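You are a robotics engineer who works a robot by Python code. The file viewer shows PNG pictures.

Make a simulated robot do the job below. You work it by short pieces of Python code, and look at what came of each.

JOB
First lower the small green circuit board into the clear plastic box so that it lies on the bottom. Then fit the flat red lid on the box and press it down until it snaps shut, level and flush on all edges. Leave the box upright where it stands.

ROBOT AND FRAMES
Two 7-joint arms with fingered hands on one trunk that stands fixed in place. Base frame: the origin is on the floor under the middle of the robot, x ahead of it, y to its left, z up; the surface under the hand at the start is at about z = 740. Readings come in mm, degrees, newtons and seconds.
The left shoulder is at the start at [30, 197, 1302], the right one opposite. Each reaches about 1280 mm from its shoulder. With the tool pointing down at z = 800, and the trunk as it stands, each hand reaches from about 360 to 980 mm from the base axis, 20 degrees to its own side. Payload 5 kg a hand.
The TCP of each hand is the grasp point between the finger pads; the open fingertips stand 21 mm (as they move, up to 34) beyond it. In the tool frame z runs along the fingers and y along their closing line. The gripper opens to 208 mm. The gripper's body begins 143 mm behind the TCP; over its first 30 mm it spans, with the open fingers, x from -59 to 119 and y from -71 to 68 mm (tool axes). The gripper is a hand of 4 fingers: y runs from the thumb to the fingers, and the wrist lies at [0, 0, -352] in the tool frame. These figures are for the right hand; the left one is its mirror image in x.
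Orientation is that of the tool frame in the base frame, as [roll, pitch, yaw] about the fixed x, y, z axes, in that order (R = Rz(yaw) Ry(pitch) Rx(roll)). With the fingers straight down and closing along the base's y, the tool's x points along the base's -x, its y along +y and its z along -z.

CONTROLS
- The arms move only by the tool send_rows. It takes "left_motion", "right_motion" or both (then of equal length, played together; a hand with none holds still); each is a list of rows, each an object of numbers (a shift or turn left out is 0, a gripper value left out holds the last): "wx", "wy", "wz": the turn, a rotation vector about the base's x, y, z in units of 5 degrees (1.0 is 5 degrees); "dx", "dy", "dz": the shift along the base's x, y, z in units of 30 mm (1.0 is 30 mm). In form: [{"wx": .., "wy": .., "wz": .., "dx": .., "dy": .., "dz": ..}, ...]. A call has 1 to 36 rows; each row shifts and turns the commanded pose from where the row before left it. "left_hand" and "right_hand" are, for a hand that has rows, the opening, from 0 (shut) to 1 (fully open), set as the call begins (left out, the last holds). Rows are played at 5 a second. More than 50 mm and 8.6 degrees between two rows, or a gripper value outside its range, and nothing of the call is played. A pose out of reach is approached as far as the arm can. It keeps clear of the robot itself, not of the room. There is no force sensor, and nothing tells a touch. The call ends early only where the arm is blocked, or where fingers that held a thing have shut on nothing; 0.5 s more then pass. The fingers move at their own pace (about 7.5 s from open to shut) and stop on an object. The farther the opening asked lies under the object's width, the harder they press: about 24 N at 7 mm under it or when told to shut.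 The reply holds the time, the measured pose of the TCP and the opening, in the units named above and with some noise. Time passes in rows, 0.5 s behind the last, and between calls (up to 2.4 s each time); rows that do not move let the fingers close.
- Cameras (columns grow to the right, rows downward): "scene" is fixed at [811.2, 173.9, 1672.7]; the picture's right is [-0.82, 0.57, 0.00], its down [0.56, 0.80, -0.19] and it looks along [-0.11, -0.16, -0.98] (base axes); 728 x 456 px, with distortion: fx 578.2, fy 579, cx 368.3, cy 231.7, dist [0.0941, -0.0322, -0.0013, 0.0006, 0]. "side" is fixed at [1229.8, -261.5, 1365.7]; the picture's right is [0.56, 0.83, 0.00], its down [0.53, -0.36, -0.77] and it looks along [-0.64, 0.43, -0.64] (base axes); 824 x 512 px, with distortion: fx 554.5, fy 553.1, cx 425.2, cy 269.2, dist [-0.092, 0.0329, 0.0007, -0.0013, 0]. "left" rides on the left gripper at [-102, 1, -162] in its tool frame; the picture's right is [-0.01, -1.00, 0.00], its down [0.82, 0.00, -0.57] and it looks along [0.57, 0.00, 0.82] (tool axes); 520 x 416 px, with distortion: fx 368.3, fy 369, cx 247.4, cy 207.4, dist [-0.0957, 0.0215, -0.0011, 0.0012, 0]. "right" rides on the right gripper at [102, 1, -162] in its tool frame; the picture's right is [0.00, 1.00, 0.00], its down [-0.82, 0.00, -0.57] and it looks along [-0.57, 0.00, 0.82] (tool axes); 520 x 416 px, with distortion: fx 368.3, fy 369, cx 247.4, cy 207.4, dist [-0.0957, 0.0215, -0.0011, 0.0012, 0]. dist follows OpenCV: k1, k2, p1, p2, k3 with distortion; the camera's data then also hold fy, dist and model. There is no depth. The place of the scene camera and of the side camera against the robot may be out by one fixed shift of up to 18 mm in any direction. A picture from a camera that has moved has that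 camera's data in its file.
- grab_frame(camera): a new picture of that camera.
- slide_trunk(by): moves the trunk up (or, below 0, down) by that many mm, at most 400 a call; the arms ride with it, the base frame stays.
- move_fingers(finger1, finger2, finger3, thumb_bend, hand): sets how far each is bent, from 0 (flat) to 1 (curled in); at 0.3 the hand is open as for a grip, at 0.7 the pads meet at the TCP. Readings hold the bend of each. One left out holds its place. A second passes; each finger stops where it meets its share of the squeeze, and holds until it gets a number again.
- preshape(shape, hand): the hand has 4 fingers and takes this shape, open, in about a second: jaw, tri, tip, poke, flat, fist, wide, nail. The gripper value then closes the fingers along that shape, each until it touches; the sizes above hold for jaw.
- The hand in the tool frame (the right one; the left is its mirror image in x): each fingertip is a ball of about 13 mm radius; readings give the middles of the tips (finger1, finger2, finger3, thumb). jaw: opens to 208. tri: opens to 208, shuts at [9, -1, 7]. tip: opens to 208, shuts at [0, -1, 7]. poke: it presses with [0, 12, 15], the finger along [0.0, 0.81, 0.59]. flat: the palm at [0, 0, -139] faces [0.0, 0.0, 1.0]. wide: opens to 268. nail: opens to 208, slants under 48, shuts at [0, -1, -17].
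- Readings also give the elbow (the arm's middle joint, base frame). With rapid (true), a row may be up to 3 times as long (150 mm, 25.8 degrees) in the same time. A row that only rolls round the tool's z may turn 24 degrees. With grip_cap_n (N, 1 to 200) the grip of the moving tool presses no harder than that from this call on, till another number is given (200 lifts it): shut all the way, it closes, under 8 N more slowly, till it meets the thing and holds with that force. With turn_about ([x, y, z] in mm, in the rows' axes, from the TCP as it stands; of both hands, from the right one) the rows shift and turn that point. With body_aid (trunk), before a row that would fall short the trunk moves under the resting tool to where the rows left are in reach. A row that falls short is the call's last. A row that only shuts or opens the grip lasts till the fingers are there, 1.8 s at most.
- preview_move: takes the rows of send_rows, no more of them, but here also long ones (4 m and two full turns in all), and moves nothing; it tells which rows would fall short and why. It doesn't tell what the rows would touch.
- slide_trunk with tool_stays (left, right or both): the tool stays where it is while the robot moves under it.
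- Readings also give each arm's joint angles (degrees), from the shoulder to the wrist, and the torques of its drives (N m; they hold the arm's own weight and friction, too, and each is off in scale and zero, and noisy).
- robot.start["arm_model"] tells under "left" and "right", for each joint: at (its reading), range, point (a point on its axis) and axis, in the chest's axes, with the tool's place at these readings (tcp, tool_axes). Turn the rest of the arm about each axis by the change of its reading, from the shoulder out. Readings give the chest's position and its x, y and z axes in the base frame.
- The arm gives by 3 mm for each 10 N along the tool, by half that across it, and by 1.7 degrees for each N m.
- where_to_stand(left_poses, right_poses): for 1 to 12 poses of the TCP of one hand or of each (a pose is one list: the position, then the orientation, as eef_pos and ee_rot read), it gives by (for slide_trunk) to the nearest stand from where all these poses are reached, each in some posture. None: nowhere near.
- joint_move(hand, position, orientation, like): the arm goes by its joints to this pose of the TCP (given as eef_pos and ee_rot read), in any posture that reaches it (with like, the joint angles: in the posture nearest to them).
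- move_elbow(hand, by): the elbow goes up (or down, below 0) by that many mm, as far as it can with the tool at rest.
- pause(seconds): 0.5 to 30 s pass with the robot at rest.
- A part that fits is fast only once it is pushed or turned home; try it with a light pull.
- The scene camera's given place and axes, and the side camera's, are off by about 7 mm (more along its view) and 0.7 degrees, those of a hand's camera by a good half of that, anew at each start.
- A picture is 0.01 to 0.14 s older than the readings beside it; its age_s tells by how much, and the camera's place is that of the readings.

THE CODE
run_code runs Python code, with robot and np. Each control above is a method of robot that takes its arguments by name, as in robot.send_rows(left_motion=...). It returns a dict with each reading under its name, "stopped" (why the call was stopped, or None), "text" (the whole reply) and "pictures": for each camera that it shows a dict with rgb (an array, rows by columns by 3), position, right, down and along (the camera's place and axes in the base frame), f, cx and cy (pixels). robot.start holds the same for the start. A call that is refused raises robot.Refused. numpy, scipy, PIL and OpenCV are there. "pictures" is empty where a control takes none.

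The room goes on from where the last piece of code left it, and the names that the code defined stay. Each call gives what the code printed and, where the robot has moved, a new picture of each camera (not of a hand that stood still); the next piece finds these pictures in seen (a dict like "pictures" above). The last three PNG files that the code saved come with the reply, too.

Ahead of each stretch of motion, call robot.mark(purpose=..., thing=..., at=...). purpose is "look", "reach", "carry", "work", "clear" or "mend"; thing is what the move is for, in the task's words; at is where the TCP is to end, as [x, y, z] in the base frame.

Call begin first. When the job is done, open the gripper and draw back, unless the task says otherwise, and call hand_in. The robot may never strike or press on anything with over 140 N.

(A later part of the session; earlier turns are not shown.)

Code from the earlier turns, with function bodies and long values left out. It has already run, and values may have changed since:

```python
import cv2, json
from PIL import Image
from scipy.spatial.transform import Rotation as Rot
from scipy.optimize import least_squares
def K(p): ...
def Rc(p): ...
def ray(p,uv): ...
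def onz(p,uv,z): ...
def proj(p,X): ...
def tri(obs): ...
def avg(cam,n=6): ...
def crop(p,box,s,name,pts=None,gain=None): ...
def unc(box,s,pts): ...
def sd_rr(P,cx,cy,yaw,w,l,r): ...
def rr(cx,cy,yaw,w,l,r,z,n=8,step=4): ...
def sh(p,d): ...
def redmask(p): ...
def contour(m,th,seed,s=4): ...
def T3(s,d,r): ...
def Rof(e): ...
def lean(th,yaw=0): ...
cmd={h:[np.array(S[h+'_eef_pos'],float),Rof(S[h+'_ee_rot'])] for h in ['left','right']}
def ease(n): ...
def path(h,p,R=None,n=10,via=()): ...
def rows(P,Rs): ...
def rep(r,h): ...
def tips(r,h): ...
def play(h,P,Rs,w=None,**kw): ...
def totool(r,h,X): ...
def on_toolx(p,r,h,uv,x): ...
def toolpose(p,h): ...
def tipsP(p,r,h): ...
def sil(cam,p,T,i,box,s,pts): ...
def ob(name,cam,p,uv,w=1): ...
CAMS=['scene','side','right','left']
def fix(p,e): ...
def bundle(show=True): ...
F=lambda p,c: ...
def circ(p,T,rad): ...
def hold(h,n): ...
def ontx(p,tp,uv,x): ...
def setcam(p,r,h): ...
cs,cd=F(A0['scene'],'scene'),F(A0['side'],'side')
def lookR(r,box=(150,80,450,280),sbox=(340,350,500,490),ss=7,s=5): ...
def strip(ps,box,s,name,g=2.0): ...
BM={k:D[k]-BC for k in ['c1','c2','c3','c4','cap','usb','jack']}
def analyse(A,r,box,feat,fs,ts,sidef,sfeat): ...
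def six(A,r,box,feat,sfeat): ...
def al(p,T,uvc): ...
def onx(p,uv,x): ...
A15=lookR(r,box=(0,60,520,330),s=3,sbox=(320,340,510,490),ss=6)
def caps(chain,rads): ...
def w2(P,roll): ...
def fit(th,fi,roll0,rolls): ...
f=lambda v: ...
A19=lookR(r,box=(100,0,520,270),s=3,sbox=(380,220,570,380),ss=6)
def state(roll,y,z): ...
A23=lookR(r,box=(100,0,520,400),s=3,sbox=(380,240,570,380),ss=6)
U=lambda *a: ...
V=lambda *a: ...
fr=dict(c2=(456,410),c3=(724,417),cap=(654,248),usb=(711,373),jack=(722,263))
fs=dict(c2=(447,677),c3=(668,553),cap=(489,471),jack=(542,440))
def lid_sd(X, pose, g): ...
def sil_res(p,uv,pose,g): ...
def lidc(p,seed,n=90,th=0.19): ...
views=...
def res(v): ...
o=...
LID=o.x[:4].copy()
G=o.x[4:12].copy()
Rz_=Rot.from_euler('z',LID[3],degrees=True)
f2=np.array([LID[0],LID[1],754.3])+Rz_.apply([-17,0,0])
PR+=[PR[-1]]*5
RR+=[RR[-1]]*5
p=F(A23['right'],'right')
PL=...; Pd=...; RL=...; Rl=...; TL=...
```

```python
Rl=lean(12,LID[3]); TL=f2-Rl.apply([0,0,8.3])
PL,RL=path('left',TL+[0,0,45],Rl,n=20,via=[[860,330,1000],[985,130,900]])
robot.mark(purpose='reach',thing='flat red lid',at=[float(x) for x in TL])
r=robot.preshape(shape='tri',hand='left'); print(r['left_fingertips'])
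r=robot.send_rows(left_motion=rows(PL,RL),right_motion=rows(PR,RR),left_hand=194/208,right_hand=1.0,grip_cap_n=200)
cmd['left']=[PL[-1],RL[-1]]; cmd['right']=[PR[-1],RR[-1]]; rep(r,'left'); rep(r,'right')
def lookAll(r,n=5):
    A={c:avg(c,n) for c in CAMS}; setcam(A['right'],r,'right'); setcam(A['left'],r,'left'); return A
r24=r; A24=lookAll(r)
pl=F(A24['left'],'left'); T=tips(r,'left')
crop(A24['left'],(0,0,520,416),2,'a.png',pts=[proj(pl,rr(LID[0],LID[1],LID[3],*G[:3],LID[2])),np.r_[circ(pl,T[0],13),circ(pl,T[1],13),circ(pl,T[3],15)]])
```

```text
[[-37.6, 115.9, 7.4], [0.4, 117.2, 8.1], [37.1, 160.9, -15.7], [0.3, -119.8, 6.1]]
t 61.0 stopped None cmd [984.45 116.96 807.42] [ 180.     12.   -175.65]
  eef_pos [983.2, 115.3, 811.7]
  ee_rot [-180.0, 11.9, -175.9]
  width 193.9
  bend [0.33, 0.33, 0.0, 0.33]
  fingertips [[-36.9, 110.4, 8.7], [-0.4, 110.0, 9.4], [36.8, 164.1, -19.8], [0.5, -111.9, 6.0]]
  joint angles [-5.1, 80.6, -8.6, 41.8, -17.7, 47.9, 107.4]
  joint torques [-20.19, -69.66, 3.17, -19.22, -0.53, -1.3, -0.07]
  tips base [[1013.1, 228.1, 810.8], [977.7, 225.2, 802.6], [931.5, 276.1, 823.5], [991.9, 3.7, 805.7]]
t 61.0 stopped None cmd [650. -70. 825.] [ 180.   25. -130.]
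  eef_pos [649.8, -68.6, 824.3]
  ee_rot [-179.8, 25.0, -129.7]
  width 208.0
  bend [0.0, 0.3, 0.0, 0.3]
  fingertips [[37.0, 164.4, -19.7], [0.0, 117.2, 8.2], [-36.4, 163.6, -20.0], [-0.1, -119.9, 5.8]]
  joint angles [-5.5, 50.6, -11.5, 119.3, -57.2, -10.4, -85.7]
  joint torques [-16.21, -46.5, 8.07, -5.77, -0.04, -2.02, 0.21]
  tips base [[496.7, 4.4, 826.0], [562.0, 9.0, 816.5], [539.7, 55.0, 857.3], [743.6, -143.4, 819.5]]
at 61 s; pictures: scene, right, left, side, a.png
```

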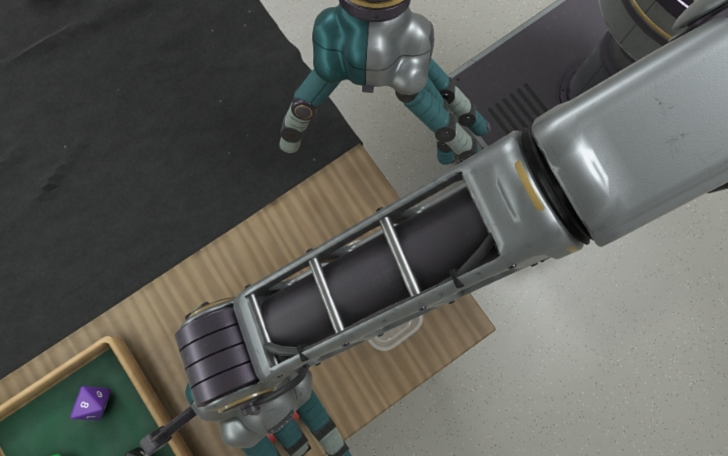

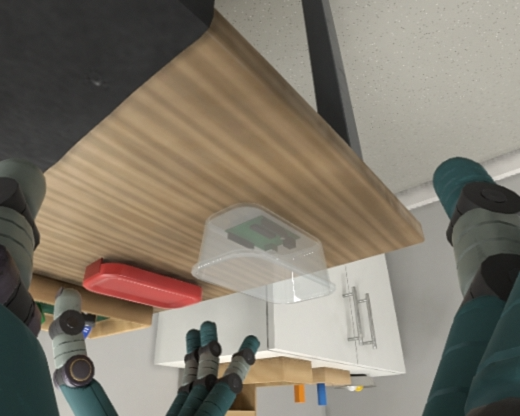

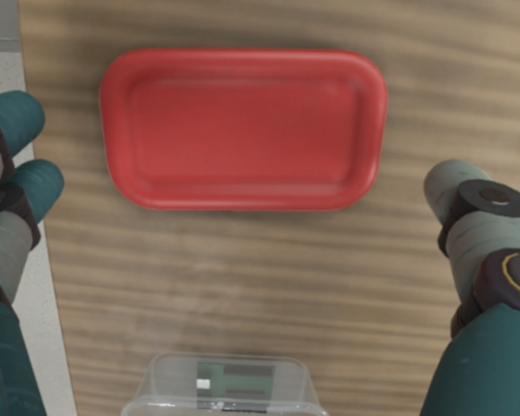

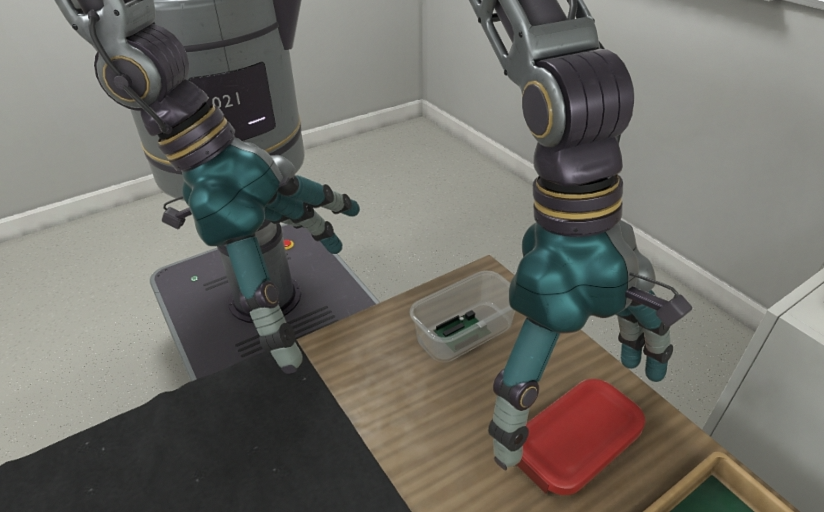

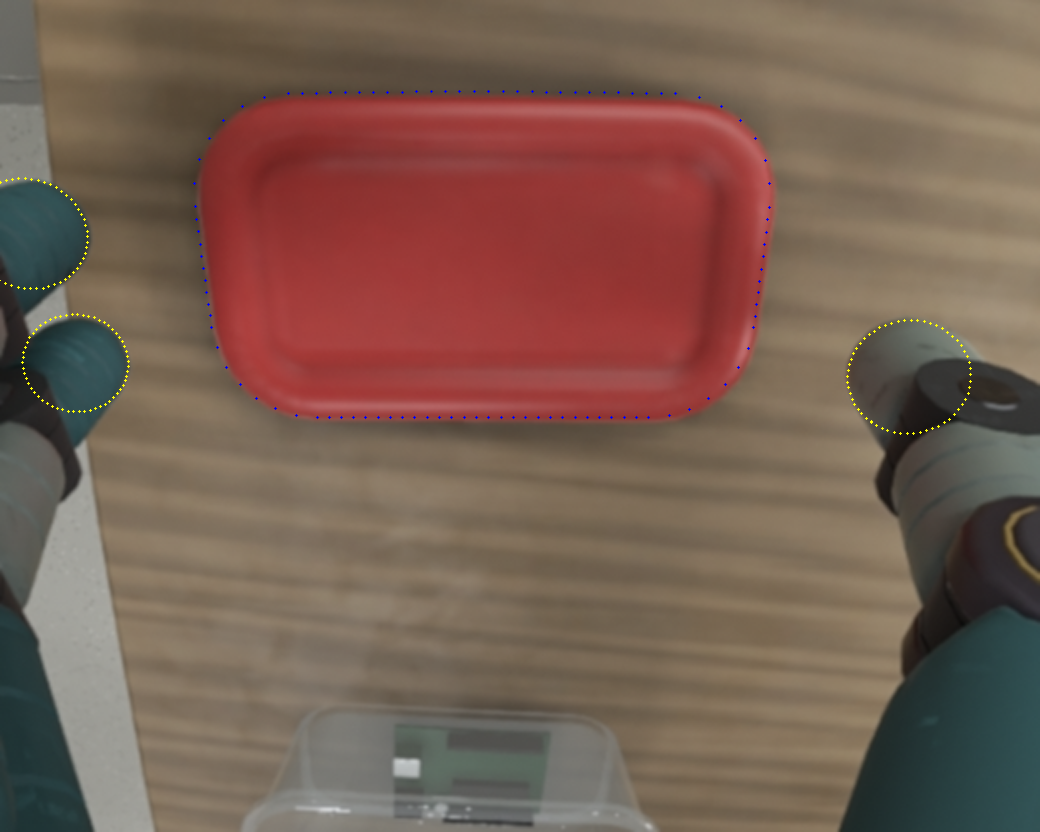

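```python
uv=lidc(A24['left'],(240,130),n=150)
o=least_squares(lambda v: sil_res(pl,uv,np.r_[v,0,0],G),LID); print('lid by left cam',o.x,np.std(o.fun))
P,Rs=path('left',TL+[0,0.5,-1.5],n=7)
r=play('left',P,Rs)
r25=r; A25=lookAll(r); pl=F(A25['left'],'left'); T=tips(r,'left'); pr=F(A25['right'],'right')
uv=lidc(A25['left'],(240,150),n=150)
o=least_squares(lambda v: sil_res(pl,uv,np.r_[v,0,0],G),LID,loss='soft_l1',f_scale=0.4); print('lid by left cam',o.x,np.std(o.fun))
crop(A25['side'],(480,360,690,512),6,'a.png',pts=[np.r_[circ(cd,T[0],13),circ(cd,T[1],13),circ(cd,T[3],15)]])
crop(A25['right'],(40,185,350,345),4,'b.png',pts=[np.r_[circ(pr,T[0],13),circ(pr,T[1],13),circ(pr,T[3],15)]]); Image.open('b.png').rotate(180).save('b.png')
```

```text
lid by left cam [1002.07  117.67  764.59    3.96] 0.41192155863043184
t 62.8 stopped None cmd [984.45 117.46 760.92] [ 180.     12.   -175.65]
  eef_pos [984.6, 115.8, 764.1]
  ee_rot [-180.0, 11.8, -175.9]
  width 193.9
  bend [0.33, 0.33, 0.0, 0.33]
  fingertips [[-36.9, 110.4, 8.7], [-0.4, 110.0, 9.4], [36.8, 164.1, -19.8], [0.5, -111.9, 6.0]]
  joint angles [-3.8, 85.8, -8.7, 36.7, -17.3, 47.7, 106.7]
  joint torques [-19.73, -70.36, 0.48, -21.15, -0.94, -1.25, -0.08]
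  tips base [[1014.5, 228.6, 763.1], [979.0, 225.7, 755.0], [932.9, 276.6, 776.0], [993.3, 4.2, 758.1]]
lid by left cam [1003.22  118.21  764.35    3.91] 0.3144118528216188
at 63 s; pictures: scene, left, side, a.png, b.png
```

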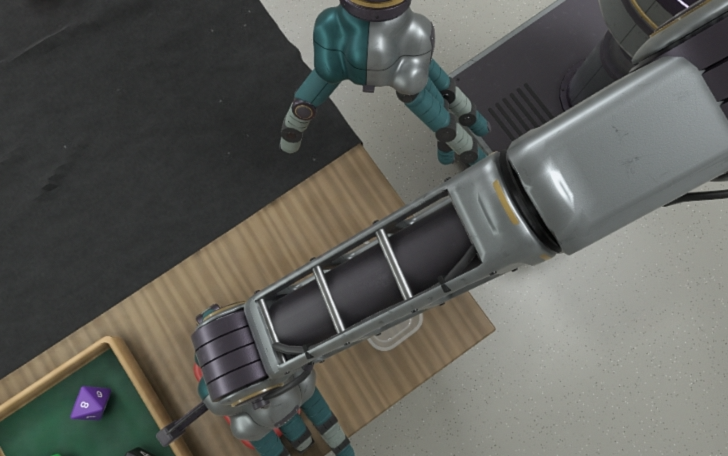

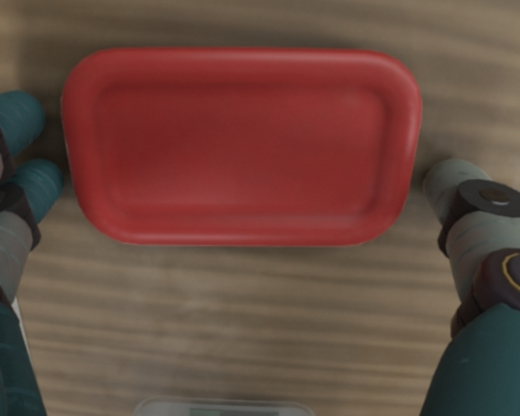

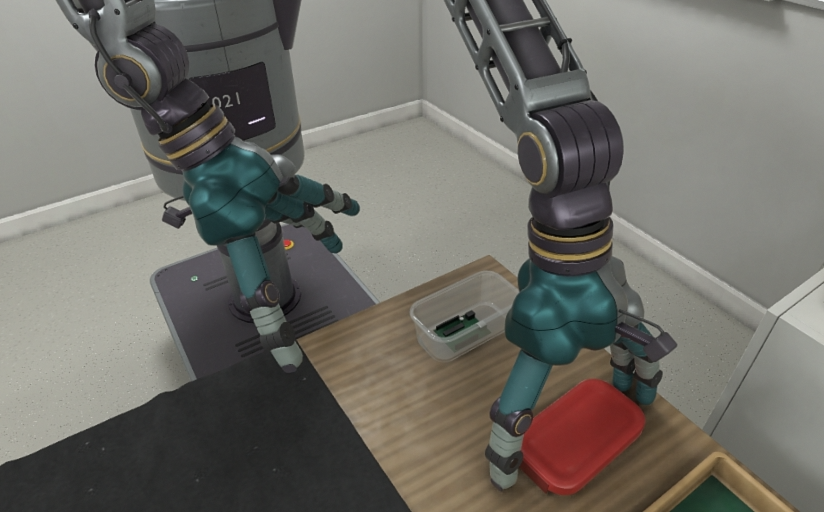

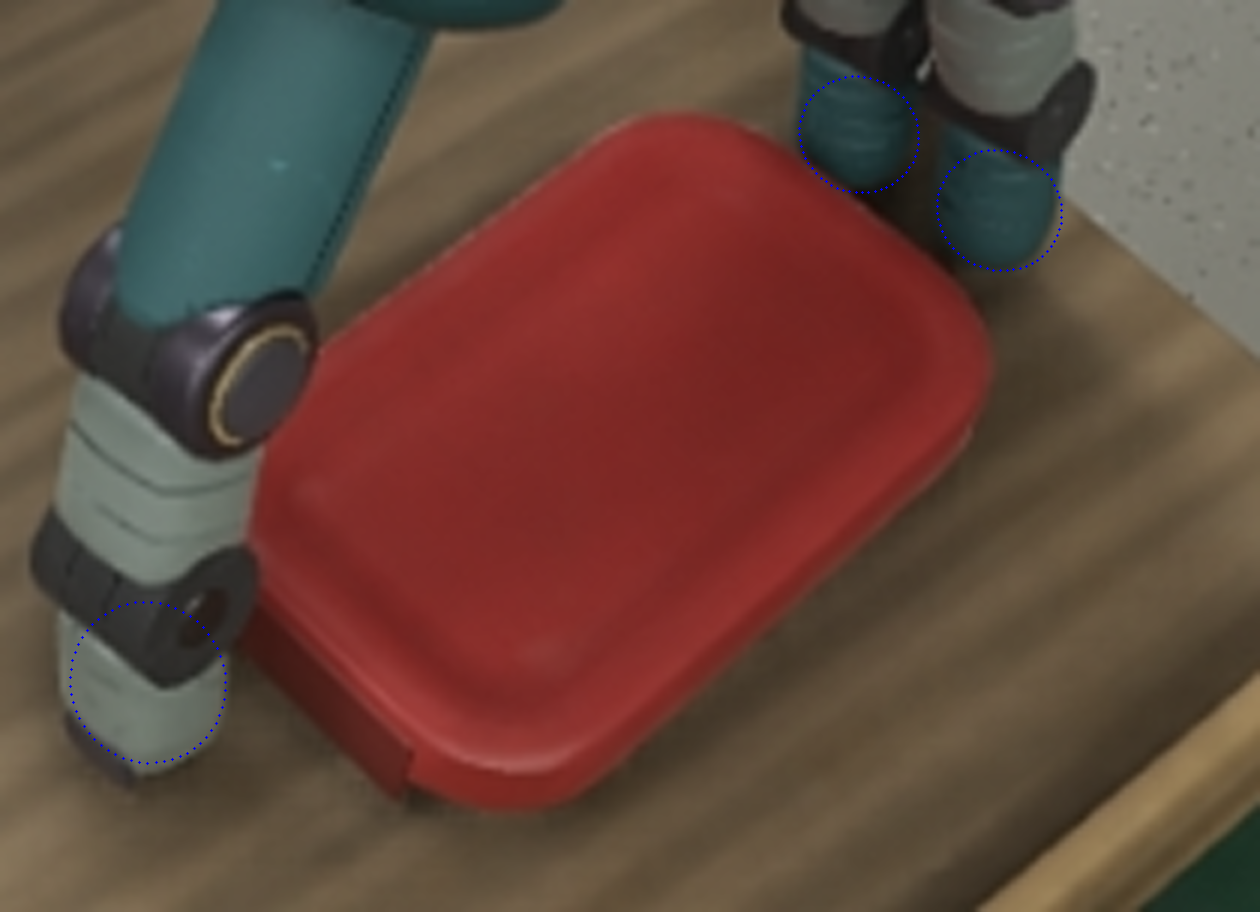

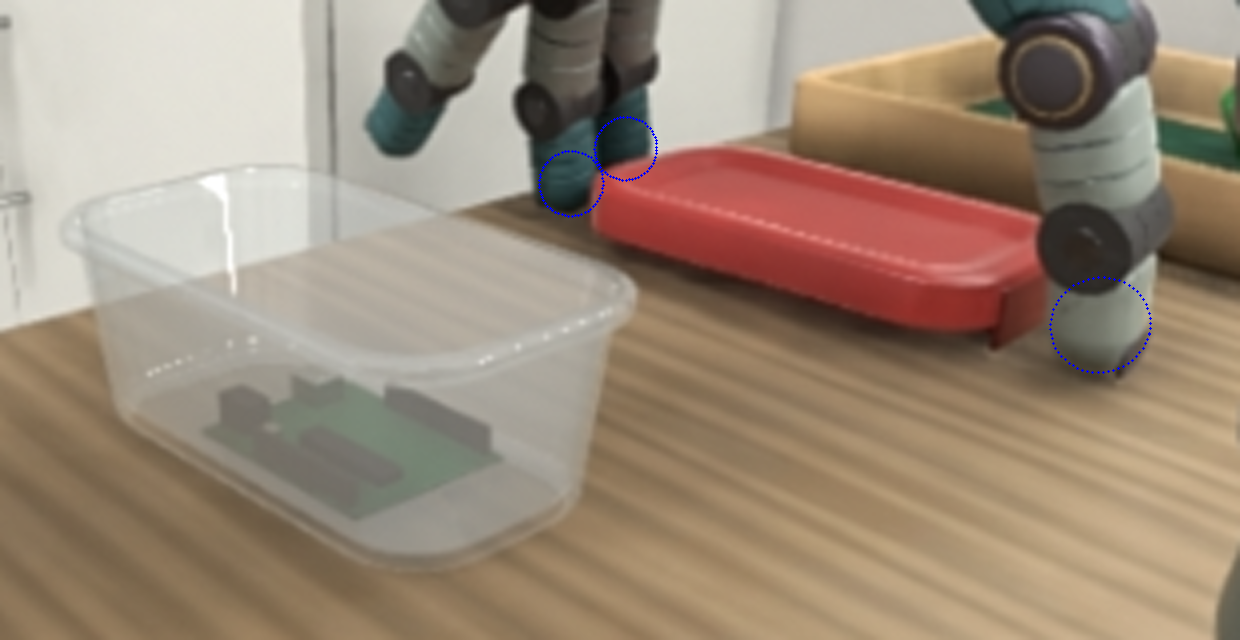

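```python
P,Rs=path('left',cmd['left'][0]+[0,1.5,-2.2],n=2); P+=[P[-1]]*4; Rs+=[Rs[-1]]*4
r=play('left',P,Rs,w=150,grip_cap_n=10)
def lookL(r,seed=(240,150),v0=None):
    A=lookAll(r); pl=F(A['left'],'left'); pr=F(A['right'],'right')
    crop(A['side'],(480,340,690,512),6,'a.png')
    crop(A['right'],(40,185,350,345),4,'b.png'); Image.open('b.png').rotate(180).save('b.png')
    return A
r26=r; A26=lookL(r)
pl=F(A26['left'],'left'); uv=lidc(A26['left'],(240,150),n=150)
o=least_squares(lambda v: sil_res(pl,uv,v,G),np.r_[LID,0,0],loss='soft_l1',f_scale=0.4); print('lid by left cam',o.x,np.std(o.fun))
```

```text
t 64.5 stopped None cmd [984.45 118.96 758.72] [ 180.     12.   -175.65]
  eef_pos [983.3, 118.8, 762.6]
  ee_rot [179.5, 11.9, -175.7]
  width 162.5
  bend [0.4, 0.39, 0.14, 0.38]
  fingertips [[-37.3, 92.3, 8.1], [-0.8, 93.1, 8.1], [36.9, 143.1, -3.4], [0.2, -102.0, 5.4]]
  joint angles [-3.8, 85.9, -9.0, 36.6, -17.4, 47.7, 106.8]
  joint torques [-19.77, -66.37, 4.03, -19.2, -0.09, -1.04, 0.07]
  tips base [[1014.3, 213.8, 763.2], [978.6, 211.9, 755.6], [935.6, 258.7, 759.5], [992.0, 17.2, 756.4]]
lid by left cam [1001.87  116.73  763.42    4.     -0.63    0.02] 0.35080953025668227
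at 65 s; pictures: scene, left, side, a.png, b.png
```

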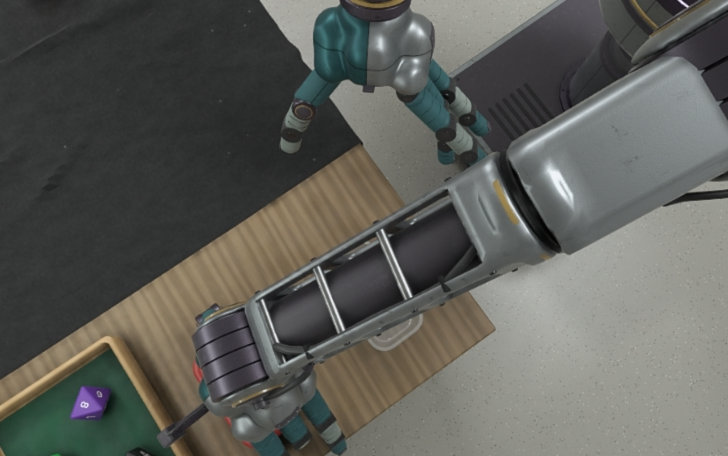

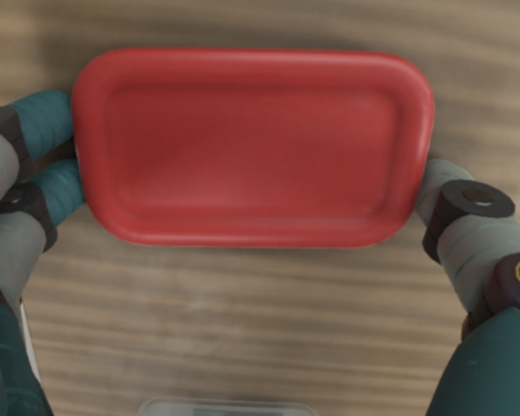

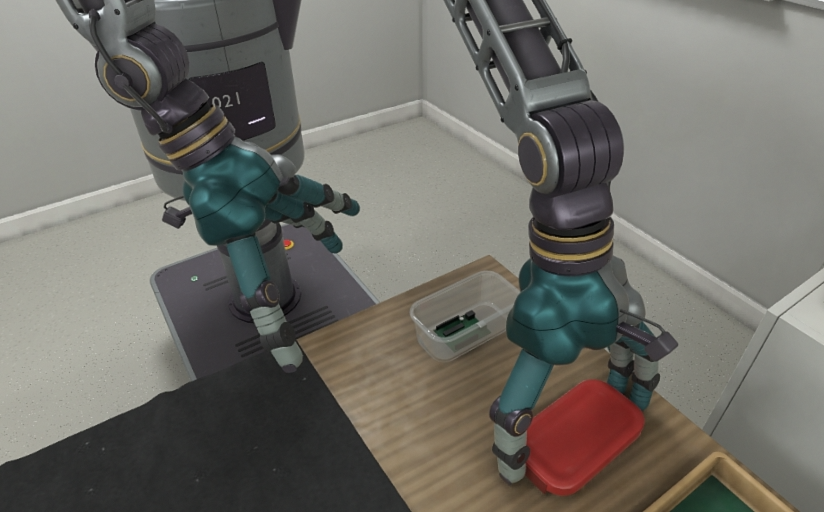

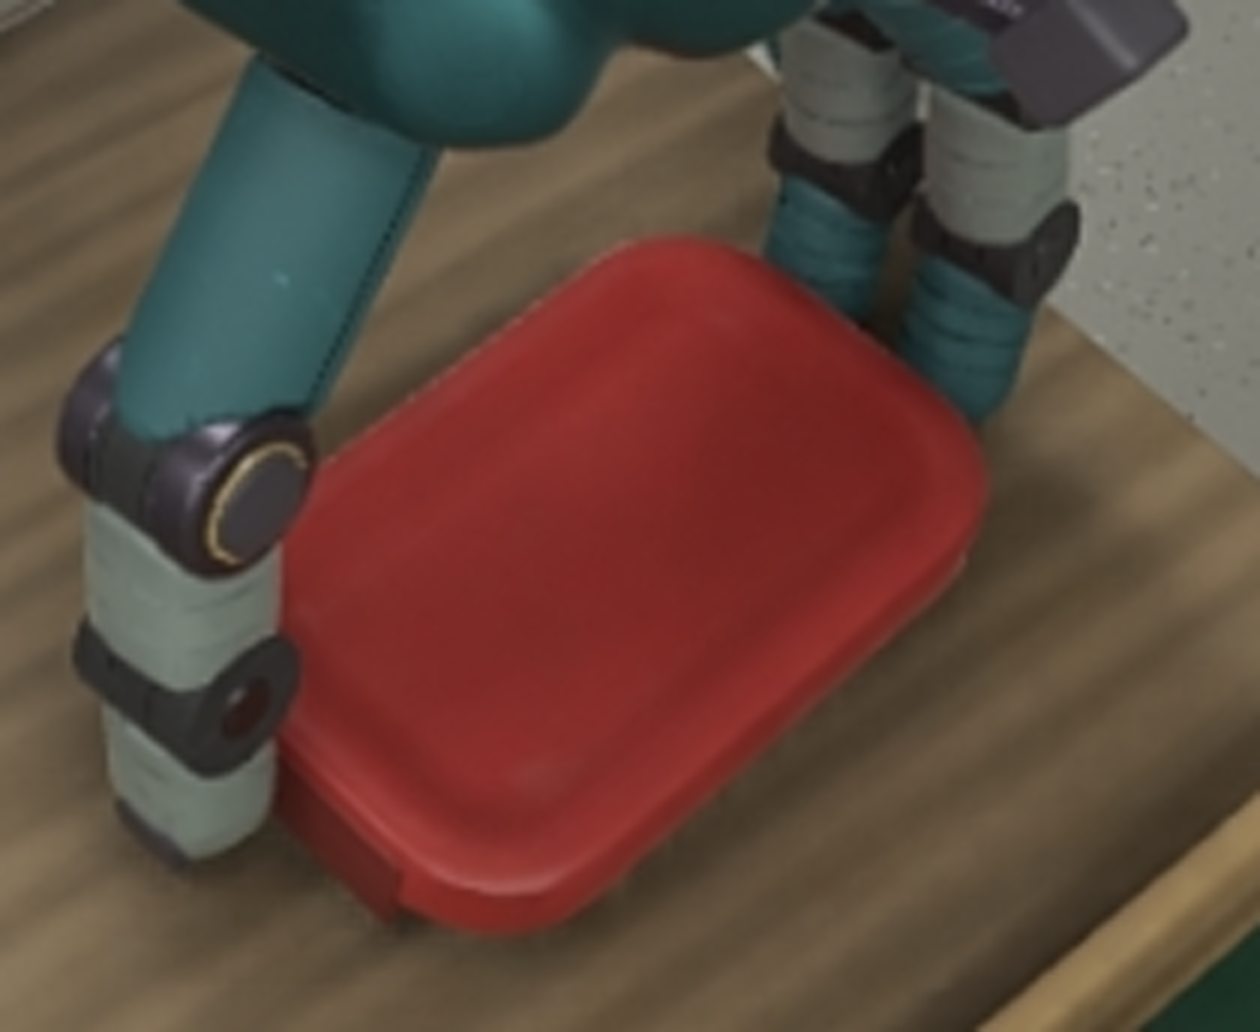

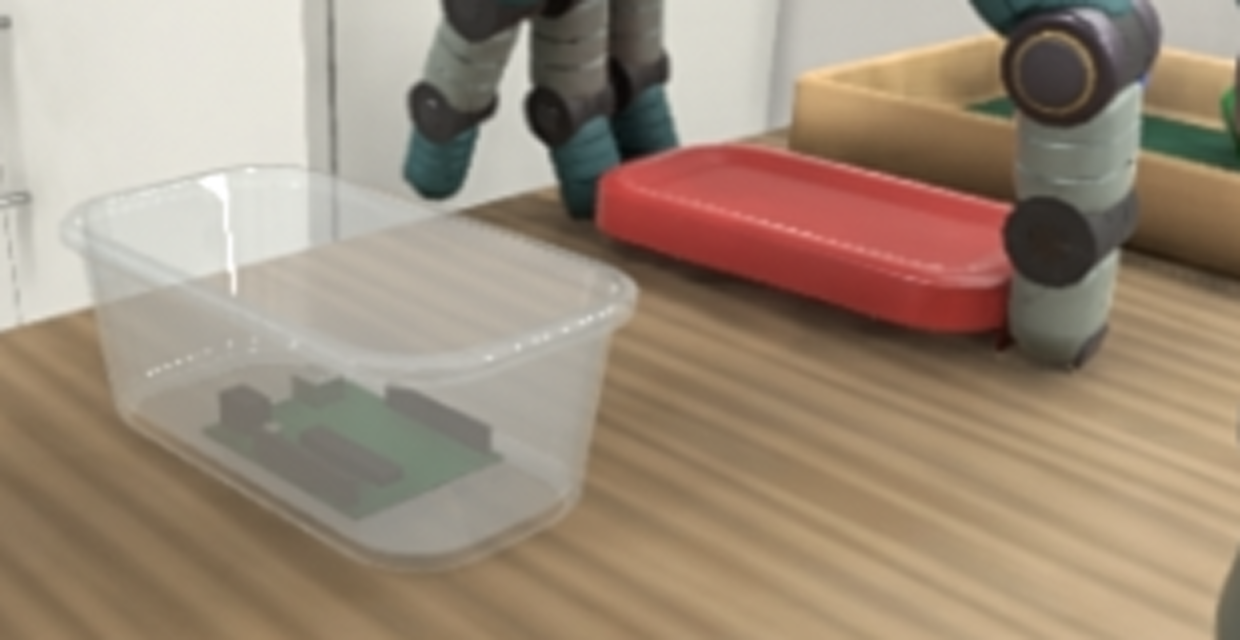

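```python
BS=dict(A24['side']); BS['rgb']=np.mean([A['side']['rgb'] for A in (A23,)],0).astype(np.uint8)
BR=dict(A26['right']); BR['rgb']=np.mean([A['right']['rgb'] for A in (A24,A25,A26)],0).astype(np.uint8)
print([r_['right_eef_pos'] for r_ in (r24,r25,r26)])
crop(BS,(400,260,530,370),10,'a.png',gain=1)
crop(BR,(180,190,350,315),8,'b.png',gain=1)
```

```text
[[649.8, -68.6, 824.3], [649.6, -68.1, 824.6], [649.1, -68.7, 825.6]]
at 65 s; pictures: a.png, b.png
```

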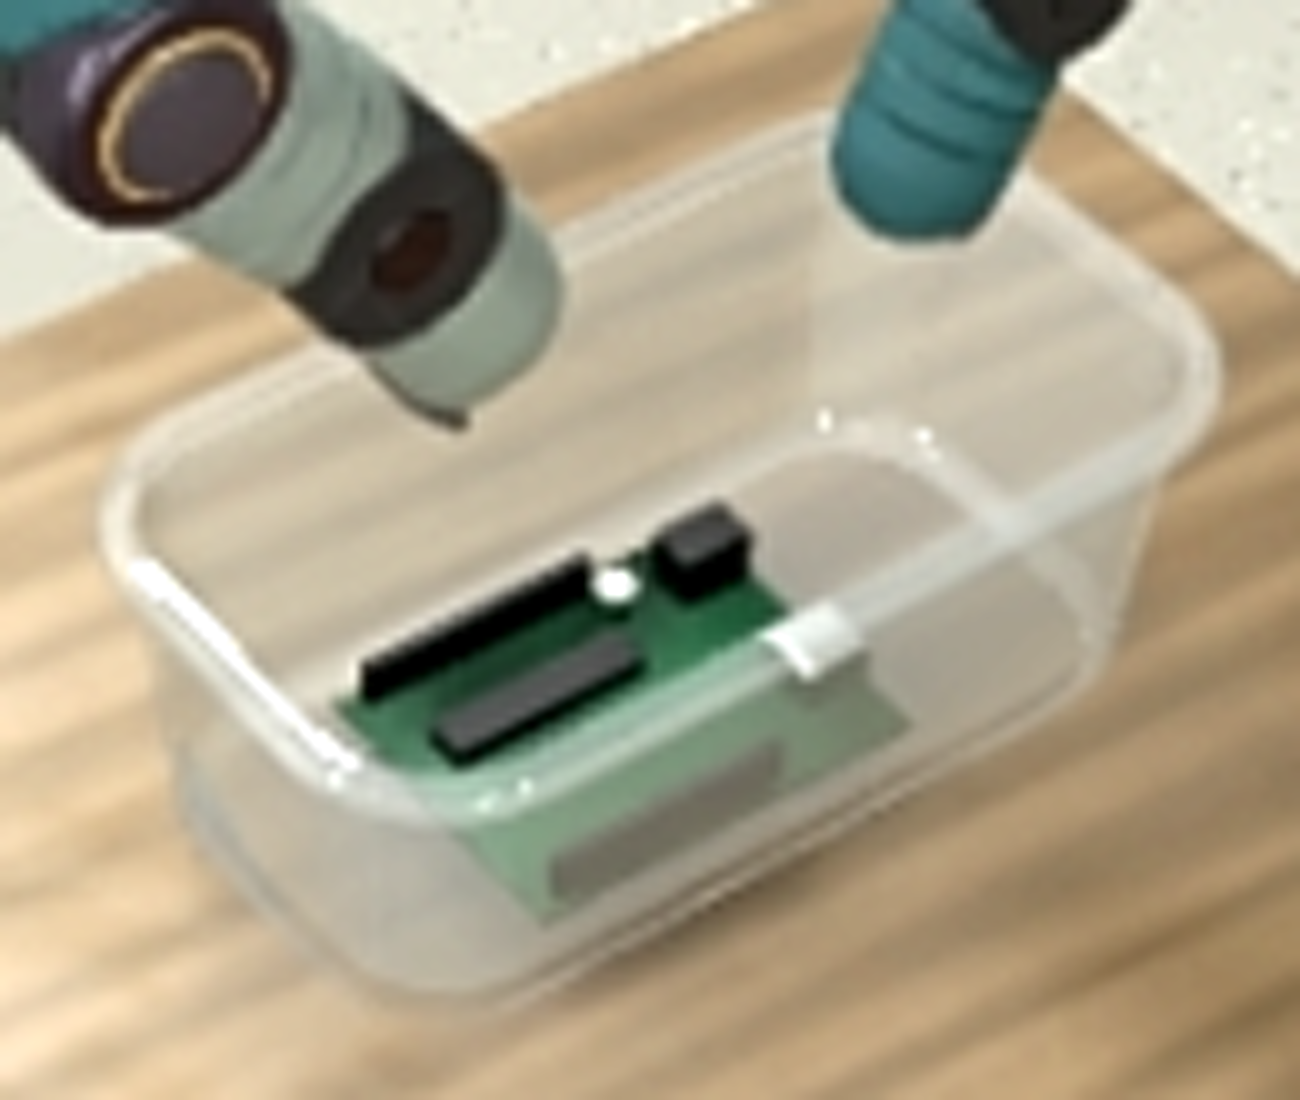

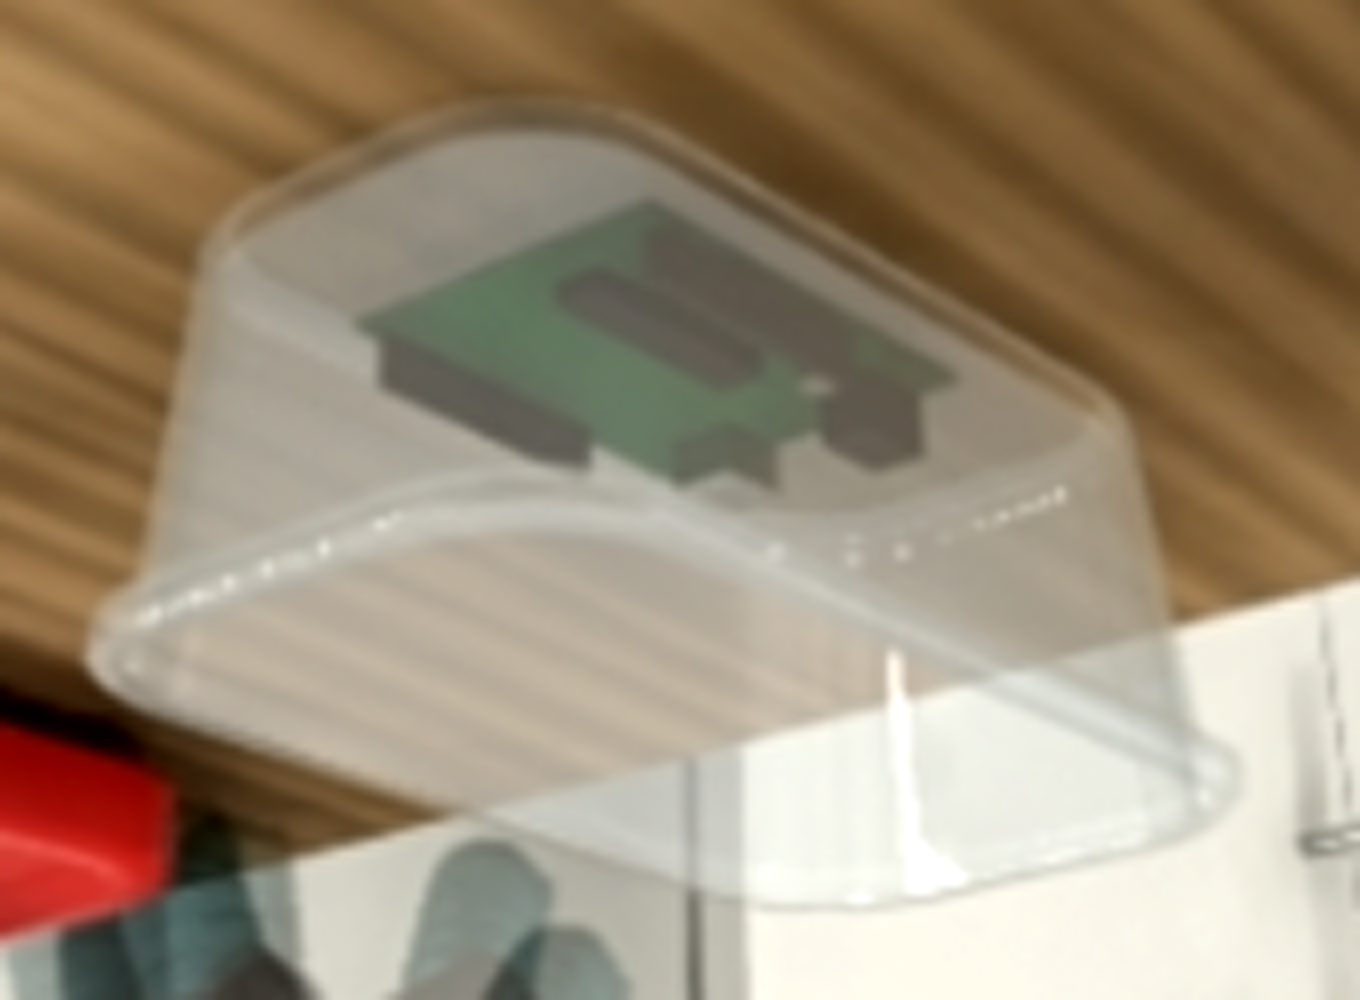

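```python
rs=unc((400,260),10,[(98,515),(112,462),(160,420),(250,380),(320,348),(600,222),(700,176),(810,124),(1030,178),(1120,252),(1200,325),(1226,380),(1205,440),(1160,480),(1000,572),(900,628),(700,742),(560,810),(450,830),(370,817),(300,780),(200,678),(125,585)])
rb=unc((180,190),8,[(85,652),(100,612),(140,580),(250,540),(400,483),(500,465),(1215,737),(1242,772),(1225,812),(1170,848),(1050,880),(950,902),(850,911),(760,903),(650,872),(540,838),(400,795),(280,758),(170,722),(110,690)])
ra=unc((100,0),3,[(262,520),(247,440),(236,310),(240,255),(270,205),(335,172),(450,168),(700,170),(930,174),(1000,184),(1045,220),(1069,280),(1055,370),(1030,450),(1005,520),(800,594),(650,590),(490,587)])
fb=dict(c1=(653,202),c2=(352,326),c4=(962,379))
BR=setcam(BR,r25,'right'); pR=F(BR,'right'); pA=F(A23['right'],'right')
def rim_res(p,uv,v):
    d=ray(p,uv); o=p['position']; zs=v[2]+np.linspace(-14,8,89)
    X=(o+d[:,None,:]*((zs[None,:]-o[2])/d[:,2:3])[...,None]).reshape(-1,3)
    b=2.3; a=sd_rr(X,v[0],v[1],v[3],*v[4:7])+b; z=np.abs(X[:,2]-(v[2]-v[7]/2))-v[7]/2+b
    return (np.hypot(np.maximum(a,0),np.maximum(z,0))+np.minimum(np.maximum(a,z),0)-b).reshape(len(uv),-1).min(1)
lr=lidc(A24['right'],(140,282),n=60); U=lambda *a: unc((100,0),3,a); V=lambda *a: unc((380,240),6,a)
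def res(v):
    qR=fix(pR,v[8:14]); qA=sh(pA,v[14:17]); Rb=Rot.from_euler('z',v[20],degrees=True); B=lambda k: Rb.apply(BM[k])+v[17:20]
    return np.concatenate([rim_res(cd,rs,v)/0.6,rim_res(qR,rb,v)/0.5,rim_res(qA,ra,v)/0.3,v[8:11]/1.2,v[11:14]/0.25,v[14:17]/1.0,sil_res(qR,lr,np.r_[LID,0,0],G)/1.5]
      +[(proj(qA,B(k))[0]-U(uv)[0])/0.3 for k,uv in fr.items()]+[(proj(cd,B(k))[0]-V(uv)[0])/0.4 for k,uv in fs.items()]+[(proj(qR,B(k))[0]-unc((180,190),8,uv))/0.5 for k,uv in fb.items()])
o=least_squares(res,np.r_[772,113,799,0.5,92,164,27,6,np.zeros(9),772,107,745,0.9]); v=o.x
print('box',v[:8],'\ncamR',v[8:14],v[14:17],'board',v[17:],np.std(o.fun)); print(o.fun[:61].round(1))
print(np.sqrt(np.diag(np.linalg.inv(o.jac.T@o.jac)))[:8])
BX=v[:8].copy(); qR=fix(pR,v[8:14])
tp=(np.array(r26['left_eef_pos']),Rof(r26['left_ee_rot']))
lidtool=tp[1].inv().apply(np.array([1001.87,116.73,763.42])-tp[0]); print(lidtool)
```

```text
box [771.8  113.5  800.04   1.42  90.53 162.73  26.7    5.99] 
camR [-1.26 -0.91  0.5  -0.    0.07 -0.18] [ 1.6   0.32 -1.95] board [772.09 107.4  744.66   0.88] 0.8722853352986119
[ 0.7  2.1  1.5  0.4  0.1 -1.8 -2.3 -1.5 -1.  -1.3 -1.6  0.1 -0.8 -0.5  0.6  1.   2.3  0.8 -0.6 -0.8 -0.5 -0.4 -2.3  0.4 -1.2 -0.6 -0.7  0.   0.8
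  0.5 -0.1 -1.5  0.8  1.9  1.8  0.5 -1.  -1.5 -0.9 -0.1  0.6  0.7  0.1  3.9  1.1 -2.1 -0.8  0.2 -0.4  0.3  0.2  0.8  0.8 -0.8 -0.6  1.5  0.7  0.1
 -0.9 -0.8  0.1]
[0.26 0.26 0.32 0.13 0.36 0.46 0.55 0.4 ]
[-18.14  -3.48   2.95]
at 65 s; pictures: none, as the robot has not moved
```

```python
Rl2=Rot.from_euler('x',0.4,degrees=True)*lean(12,1.55)
tgt=np.array([BX[0],BX[1],831])-Rl2.apply(lidtool); print(tgt)
robot.mark(purpose='carry',thing='flat red lid',at=[float(tgt[0]),float(tgt[1]),803.])
c0=cmd['left'][0]
P,Rs=path('left',tgt,Rl2,n=18,via=[[c0[0],c0[1],875],[tgt[0],tgt[1],885]])
r=play('left',P,Rs)
def lookB(r,pts=None):
    A=lookAll(r)
    crop(A['side'],(380,215,560,375),7,'a.png')
    crop(A['right'],(130,185,390,375),5,'b.png'); Image.open('b.png').rotate(180).save('b.png')
    return A
r27=r; A27=lookB(r)
```

```text
[753.35 116.49 830.14]
t 68.5 stopped None cmd [753.35 116.49 830.14] [ 179.59   12.01 -178.54]
  eef_pos [750.5, 113.6, 833.3]
  ee_rot [179.8, 11.8, -178.7]
  width 167.3
  bend [0.4, 0.4, 0.26, 0.36]
  fingertips [[-36.9, 91.4, 8.9], [0.3, 90.9, 8.7], [37.2, 124.0, 6.3], [0.0, -103.1, 6.1]]
  joint angles [-16.9, 56.7, -17.9, 99.6, -23.9, 16.7, 119.7]
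  joint torques [-14.56, -56.2, 2.53, -10.75, -0.62, -1.23, -0.08]
  tips base [[786.3, 205.9, 832.4], [749.9, 204.5, 825.0], [712.5, 236.8, 819.9], [754.2, 10.6, 827.0]]
at 68 s; pictures: scene, left, side, a.png, b.png
```

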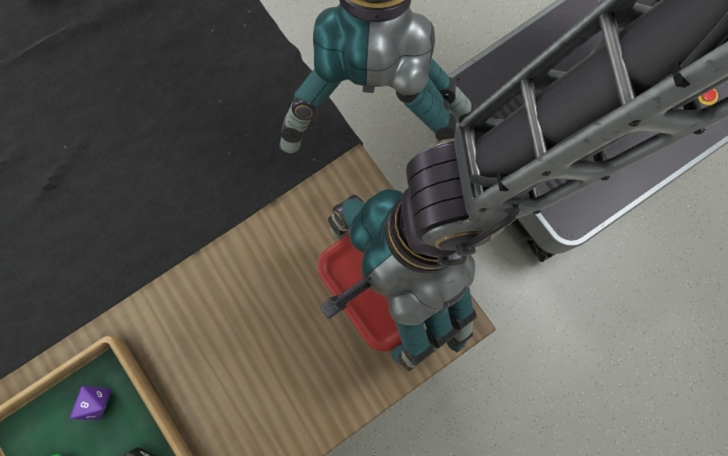

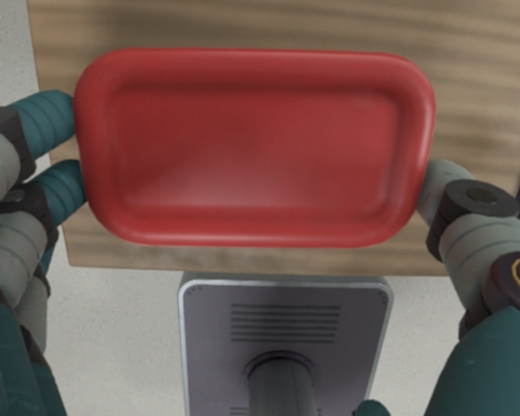

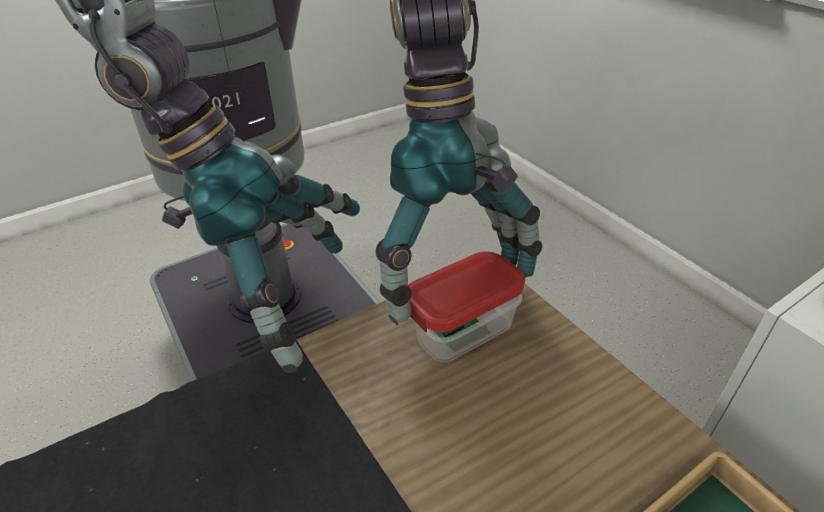

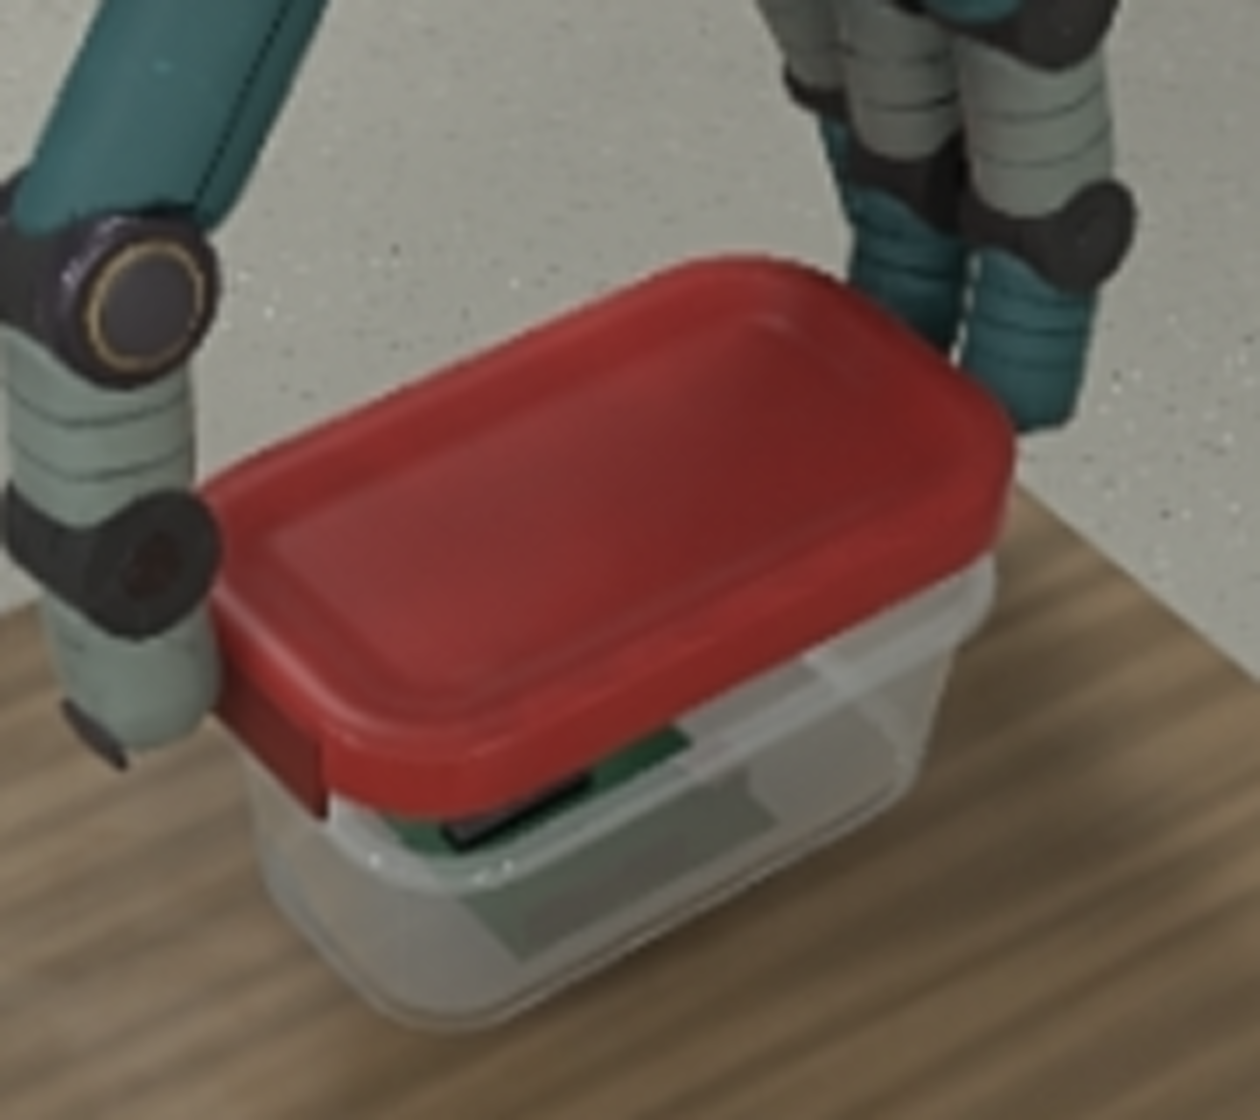

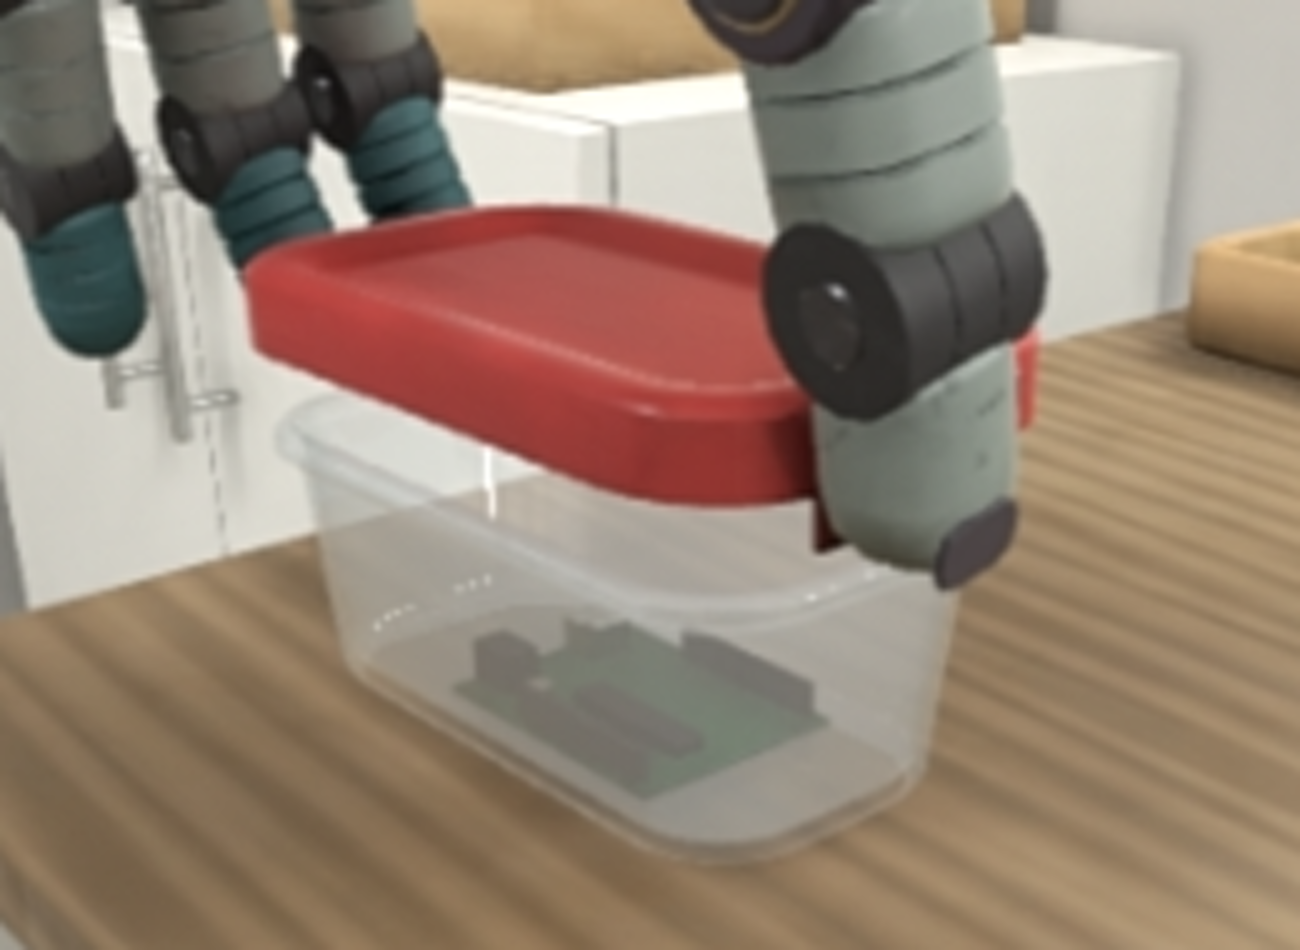

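```python
def vis(p,r,uv,margin=4):
    # drop outline points hidden by the left hand
    t,R=np.array(r['left_eef_pos']),Rof(r['left_ee_rot']); ft=np.array(r['left_fingertips'])
    S_=[]
    for i,f_ in enumerate(ft):
        base=np.array([f_[0],-55 if i==3 else 46,-146]); mid=np.array([f_[0],-88 if i==3 else 88,-78])
        for a,b in ((f_,mid),(mid,base)):
            S_+=[(R.apply(a*(1-s)+b*s)+t,(17 if i==3 else 14)+5*min(1,s*3)) for s in np.linspace(0,1,12)]
    S_+=[(R.apply([0,0,z])+t,78) for z in (-175,-230,-290,-350)]+[(R.apply([x,0,-170])+t,20) for x in (-70,-90,-105)]
    d=ray(p,uv); ok=np.ones(len(uv),bool)
    for c,rad in S_: ok&=np.linalg.norm(np.cross(d,c-p['position']),axis=1)>rad+margin
    return uv[ok]
def lidpose(A,r,z0,show=True,g=None,extra=()):
    g=G if g is None else g
    v0=np.r_[BX[:2],z0,BX[3],0,0]; vw=[]
    for c,p in (('side',cd),('right',qR),('scene',cs)):
        m=redmask(A[c]); mm=cv2.resize(m.astype(np.float32),None,fx=4,fy=4,interpolation=cv2.INTER_LINEAR)
        cn,_=cv2.findContours((mm>0.17).astype(np.uint8),cv2.RETR_EXTERNAL,cv2.CHAIN_APPROX_NONE)
        uv=np.concatenate([(k.reshape(-1,2)+.5)/4-.5 for k in cn if len(k)>60])[::8]
        uv=uv[np.abs(sil_res(p,uv,v0,g))<8]; uv=vis(p,r,uv); vw.append((p,uv))
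    o=least_squares(lambda v: np.concatenate([sil_res(p,uv,v,g) for p,uv in vw if len(uv)]),v0,loss='soft_l1',f_scale=0.5)
    print('lid',o.x,'rel box',o.x[:4]-BX[:4],[(len(uv),round(float(np.mean(sil_res(p,uv,o.x,g))),2),round(float(np.std(sil_res(p,uv,o.x,g))),2)) for p,uv in vw if len(uv)])
    if show:
        Rm=Rot.from_euler('xyz',[o.x[4],o.x[5],o.x[3]],degrees=True); M=Rm.apply(np.r_[rr(0,0,0,*g[:3],0),rr(0,0,0,*g[:3],-g[3])])+o.x[:3]; rim=rr(BX[0],BX[1],BX[3],*BX[4:7],BX[2]-3)
        crop(A['side'],(380,215,560,375),7,'a.png',pts=[vw[0][1],proj(cd,M),proj(cd,rim)])
        crop(A['right'],(130,185,390,375),5,'b.png',pts=[vw[1][1],proj(qR,M),proj(qR,rim)]); Image.open('b.png').rotate(180).save('b.png')
    return o.x,vw
L27,vw=lidpose(A27,r27,834)
o=least_squares(lambda v: np.concatenate([sil_res(p,uv,v,G) for p,uv in vw[:2]]),L27,loss='soft_l1',f_scale=0.5); print('side+right',o.x)
o=least_squares(lambda v: np.concatenate([sil_res(p,uv,v[:6],G)-v[6+i] for i,(p,uv) in enumerate(vw[:2])]),np.r_[L27,0,0],loss='soft_l1',f_scale=0.5); print('side+right, free edge bias',o.x)
pl=F(A27['left'],'left'); uv=lidc(A27['left'],(240,150),n=150)
o=least_squares(lambda v: sil_res(pl,uv,v,G),L27,loss='soft_l1',f_scale=0.4); print('left cam',o.x,np.std(o.fun))
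```

```text
lid [770.43 110.49 836.29   0.91  -0.72  -0.6 ] rel box [-1.36 -3.01 36.24 -0.51] [(98, -0.67, 0.61), (70, -0.41, 0.4), (46, -0.06, 0.45)]
side+right [770.17 109.08 836.52   1.96  -0.91  -1.12]
side+right, free edge bias [770.1  109.64 836.22   1.36   0.1   -0.32  -0.85  -0.73]
left cam [768.79 109.4  833.93   0.81  -0.64  -0.01] 0.31715243097410367
at 68 s; pictures: a.png, b.png
```

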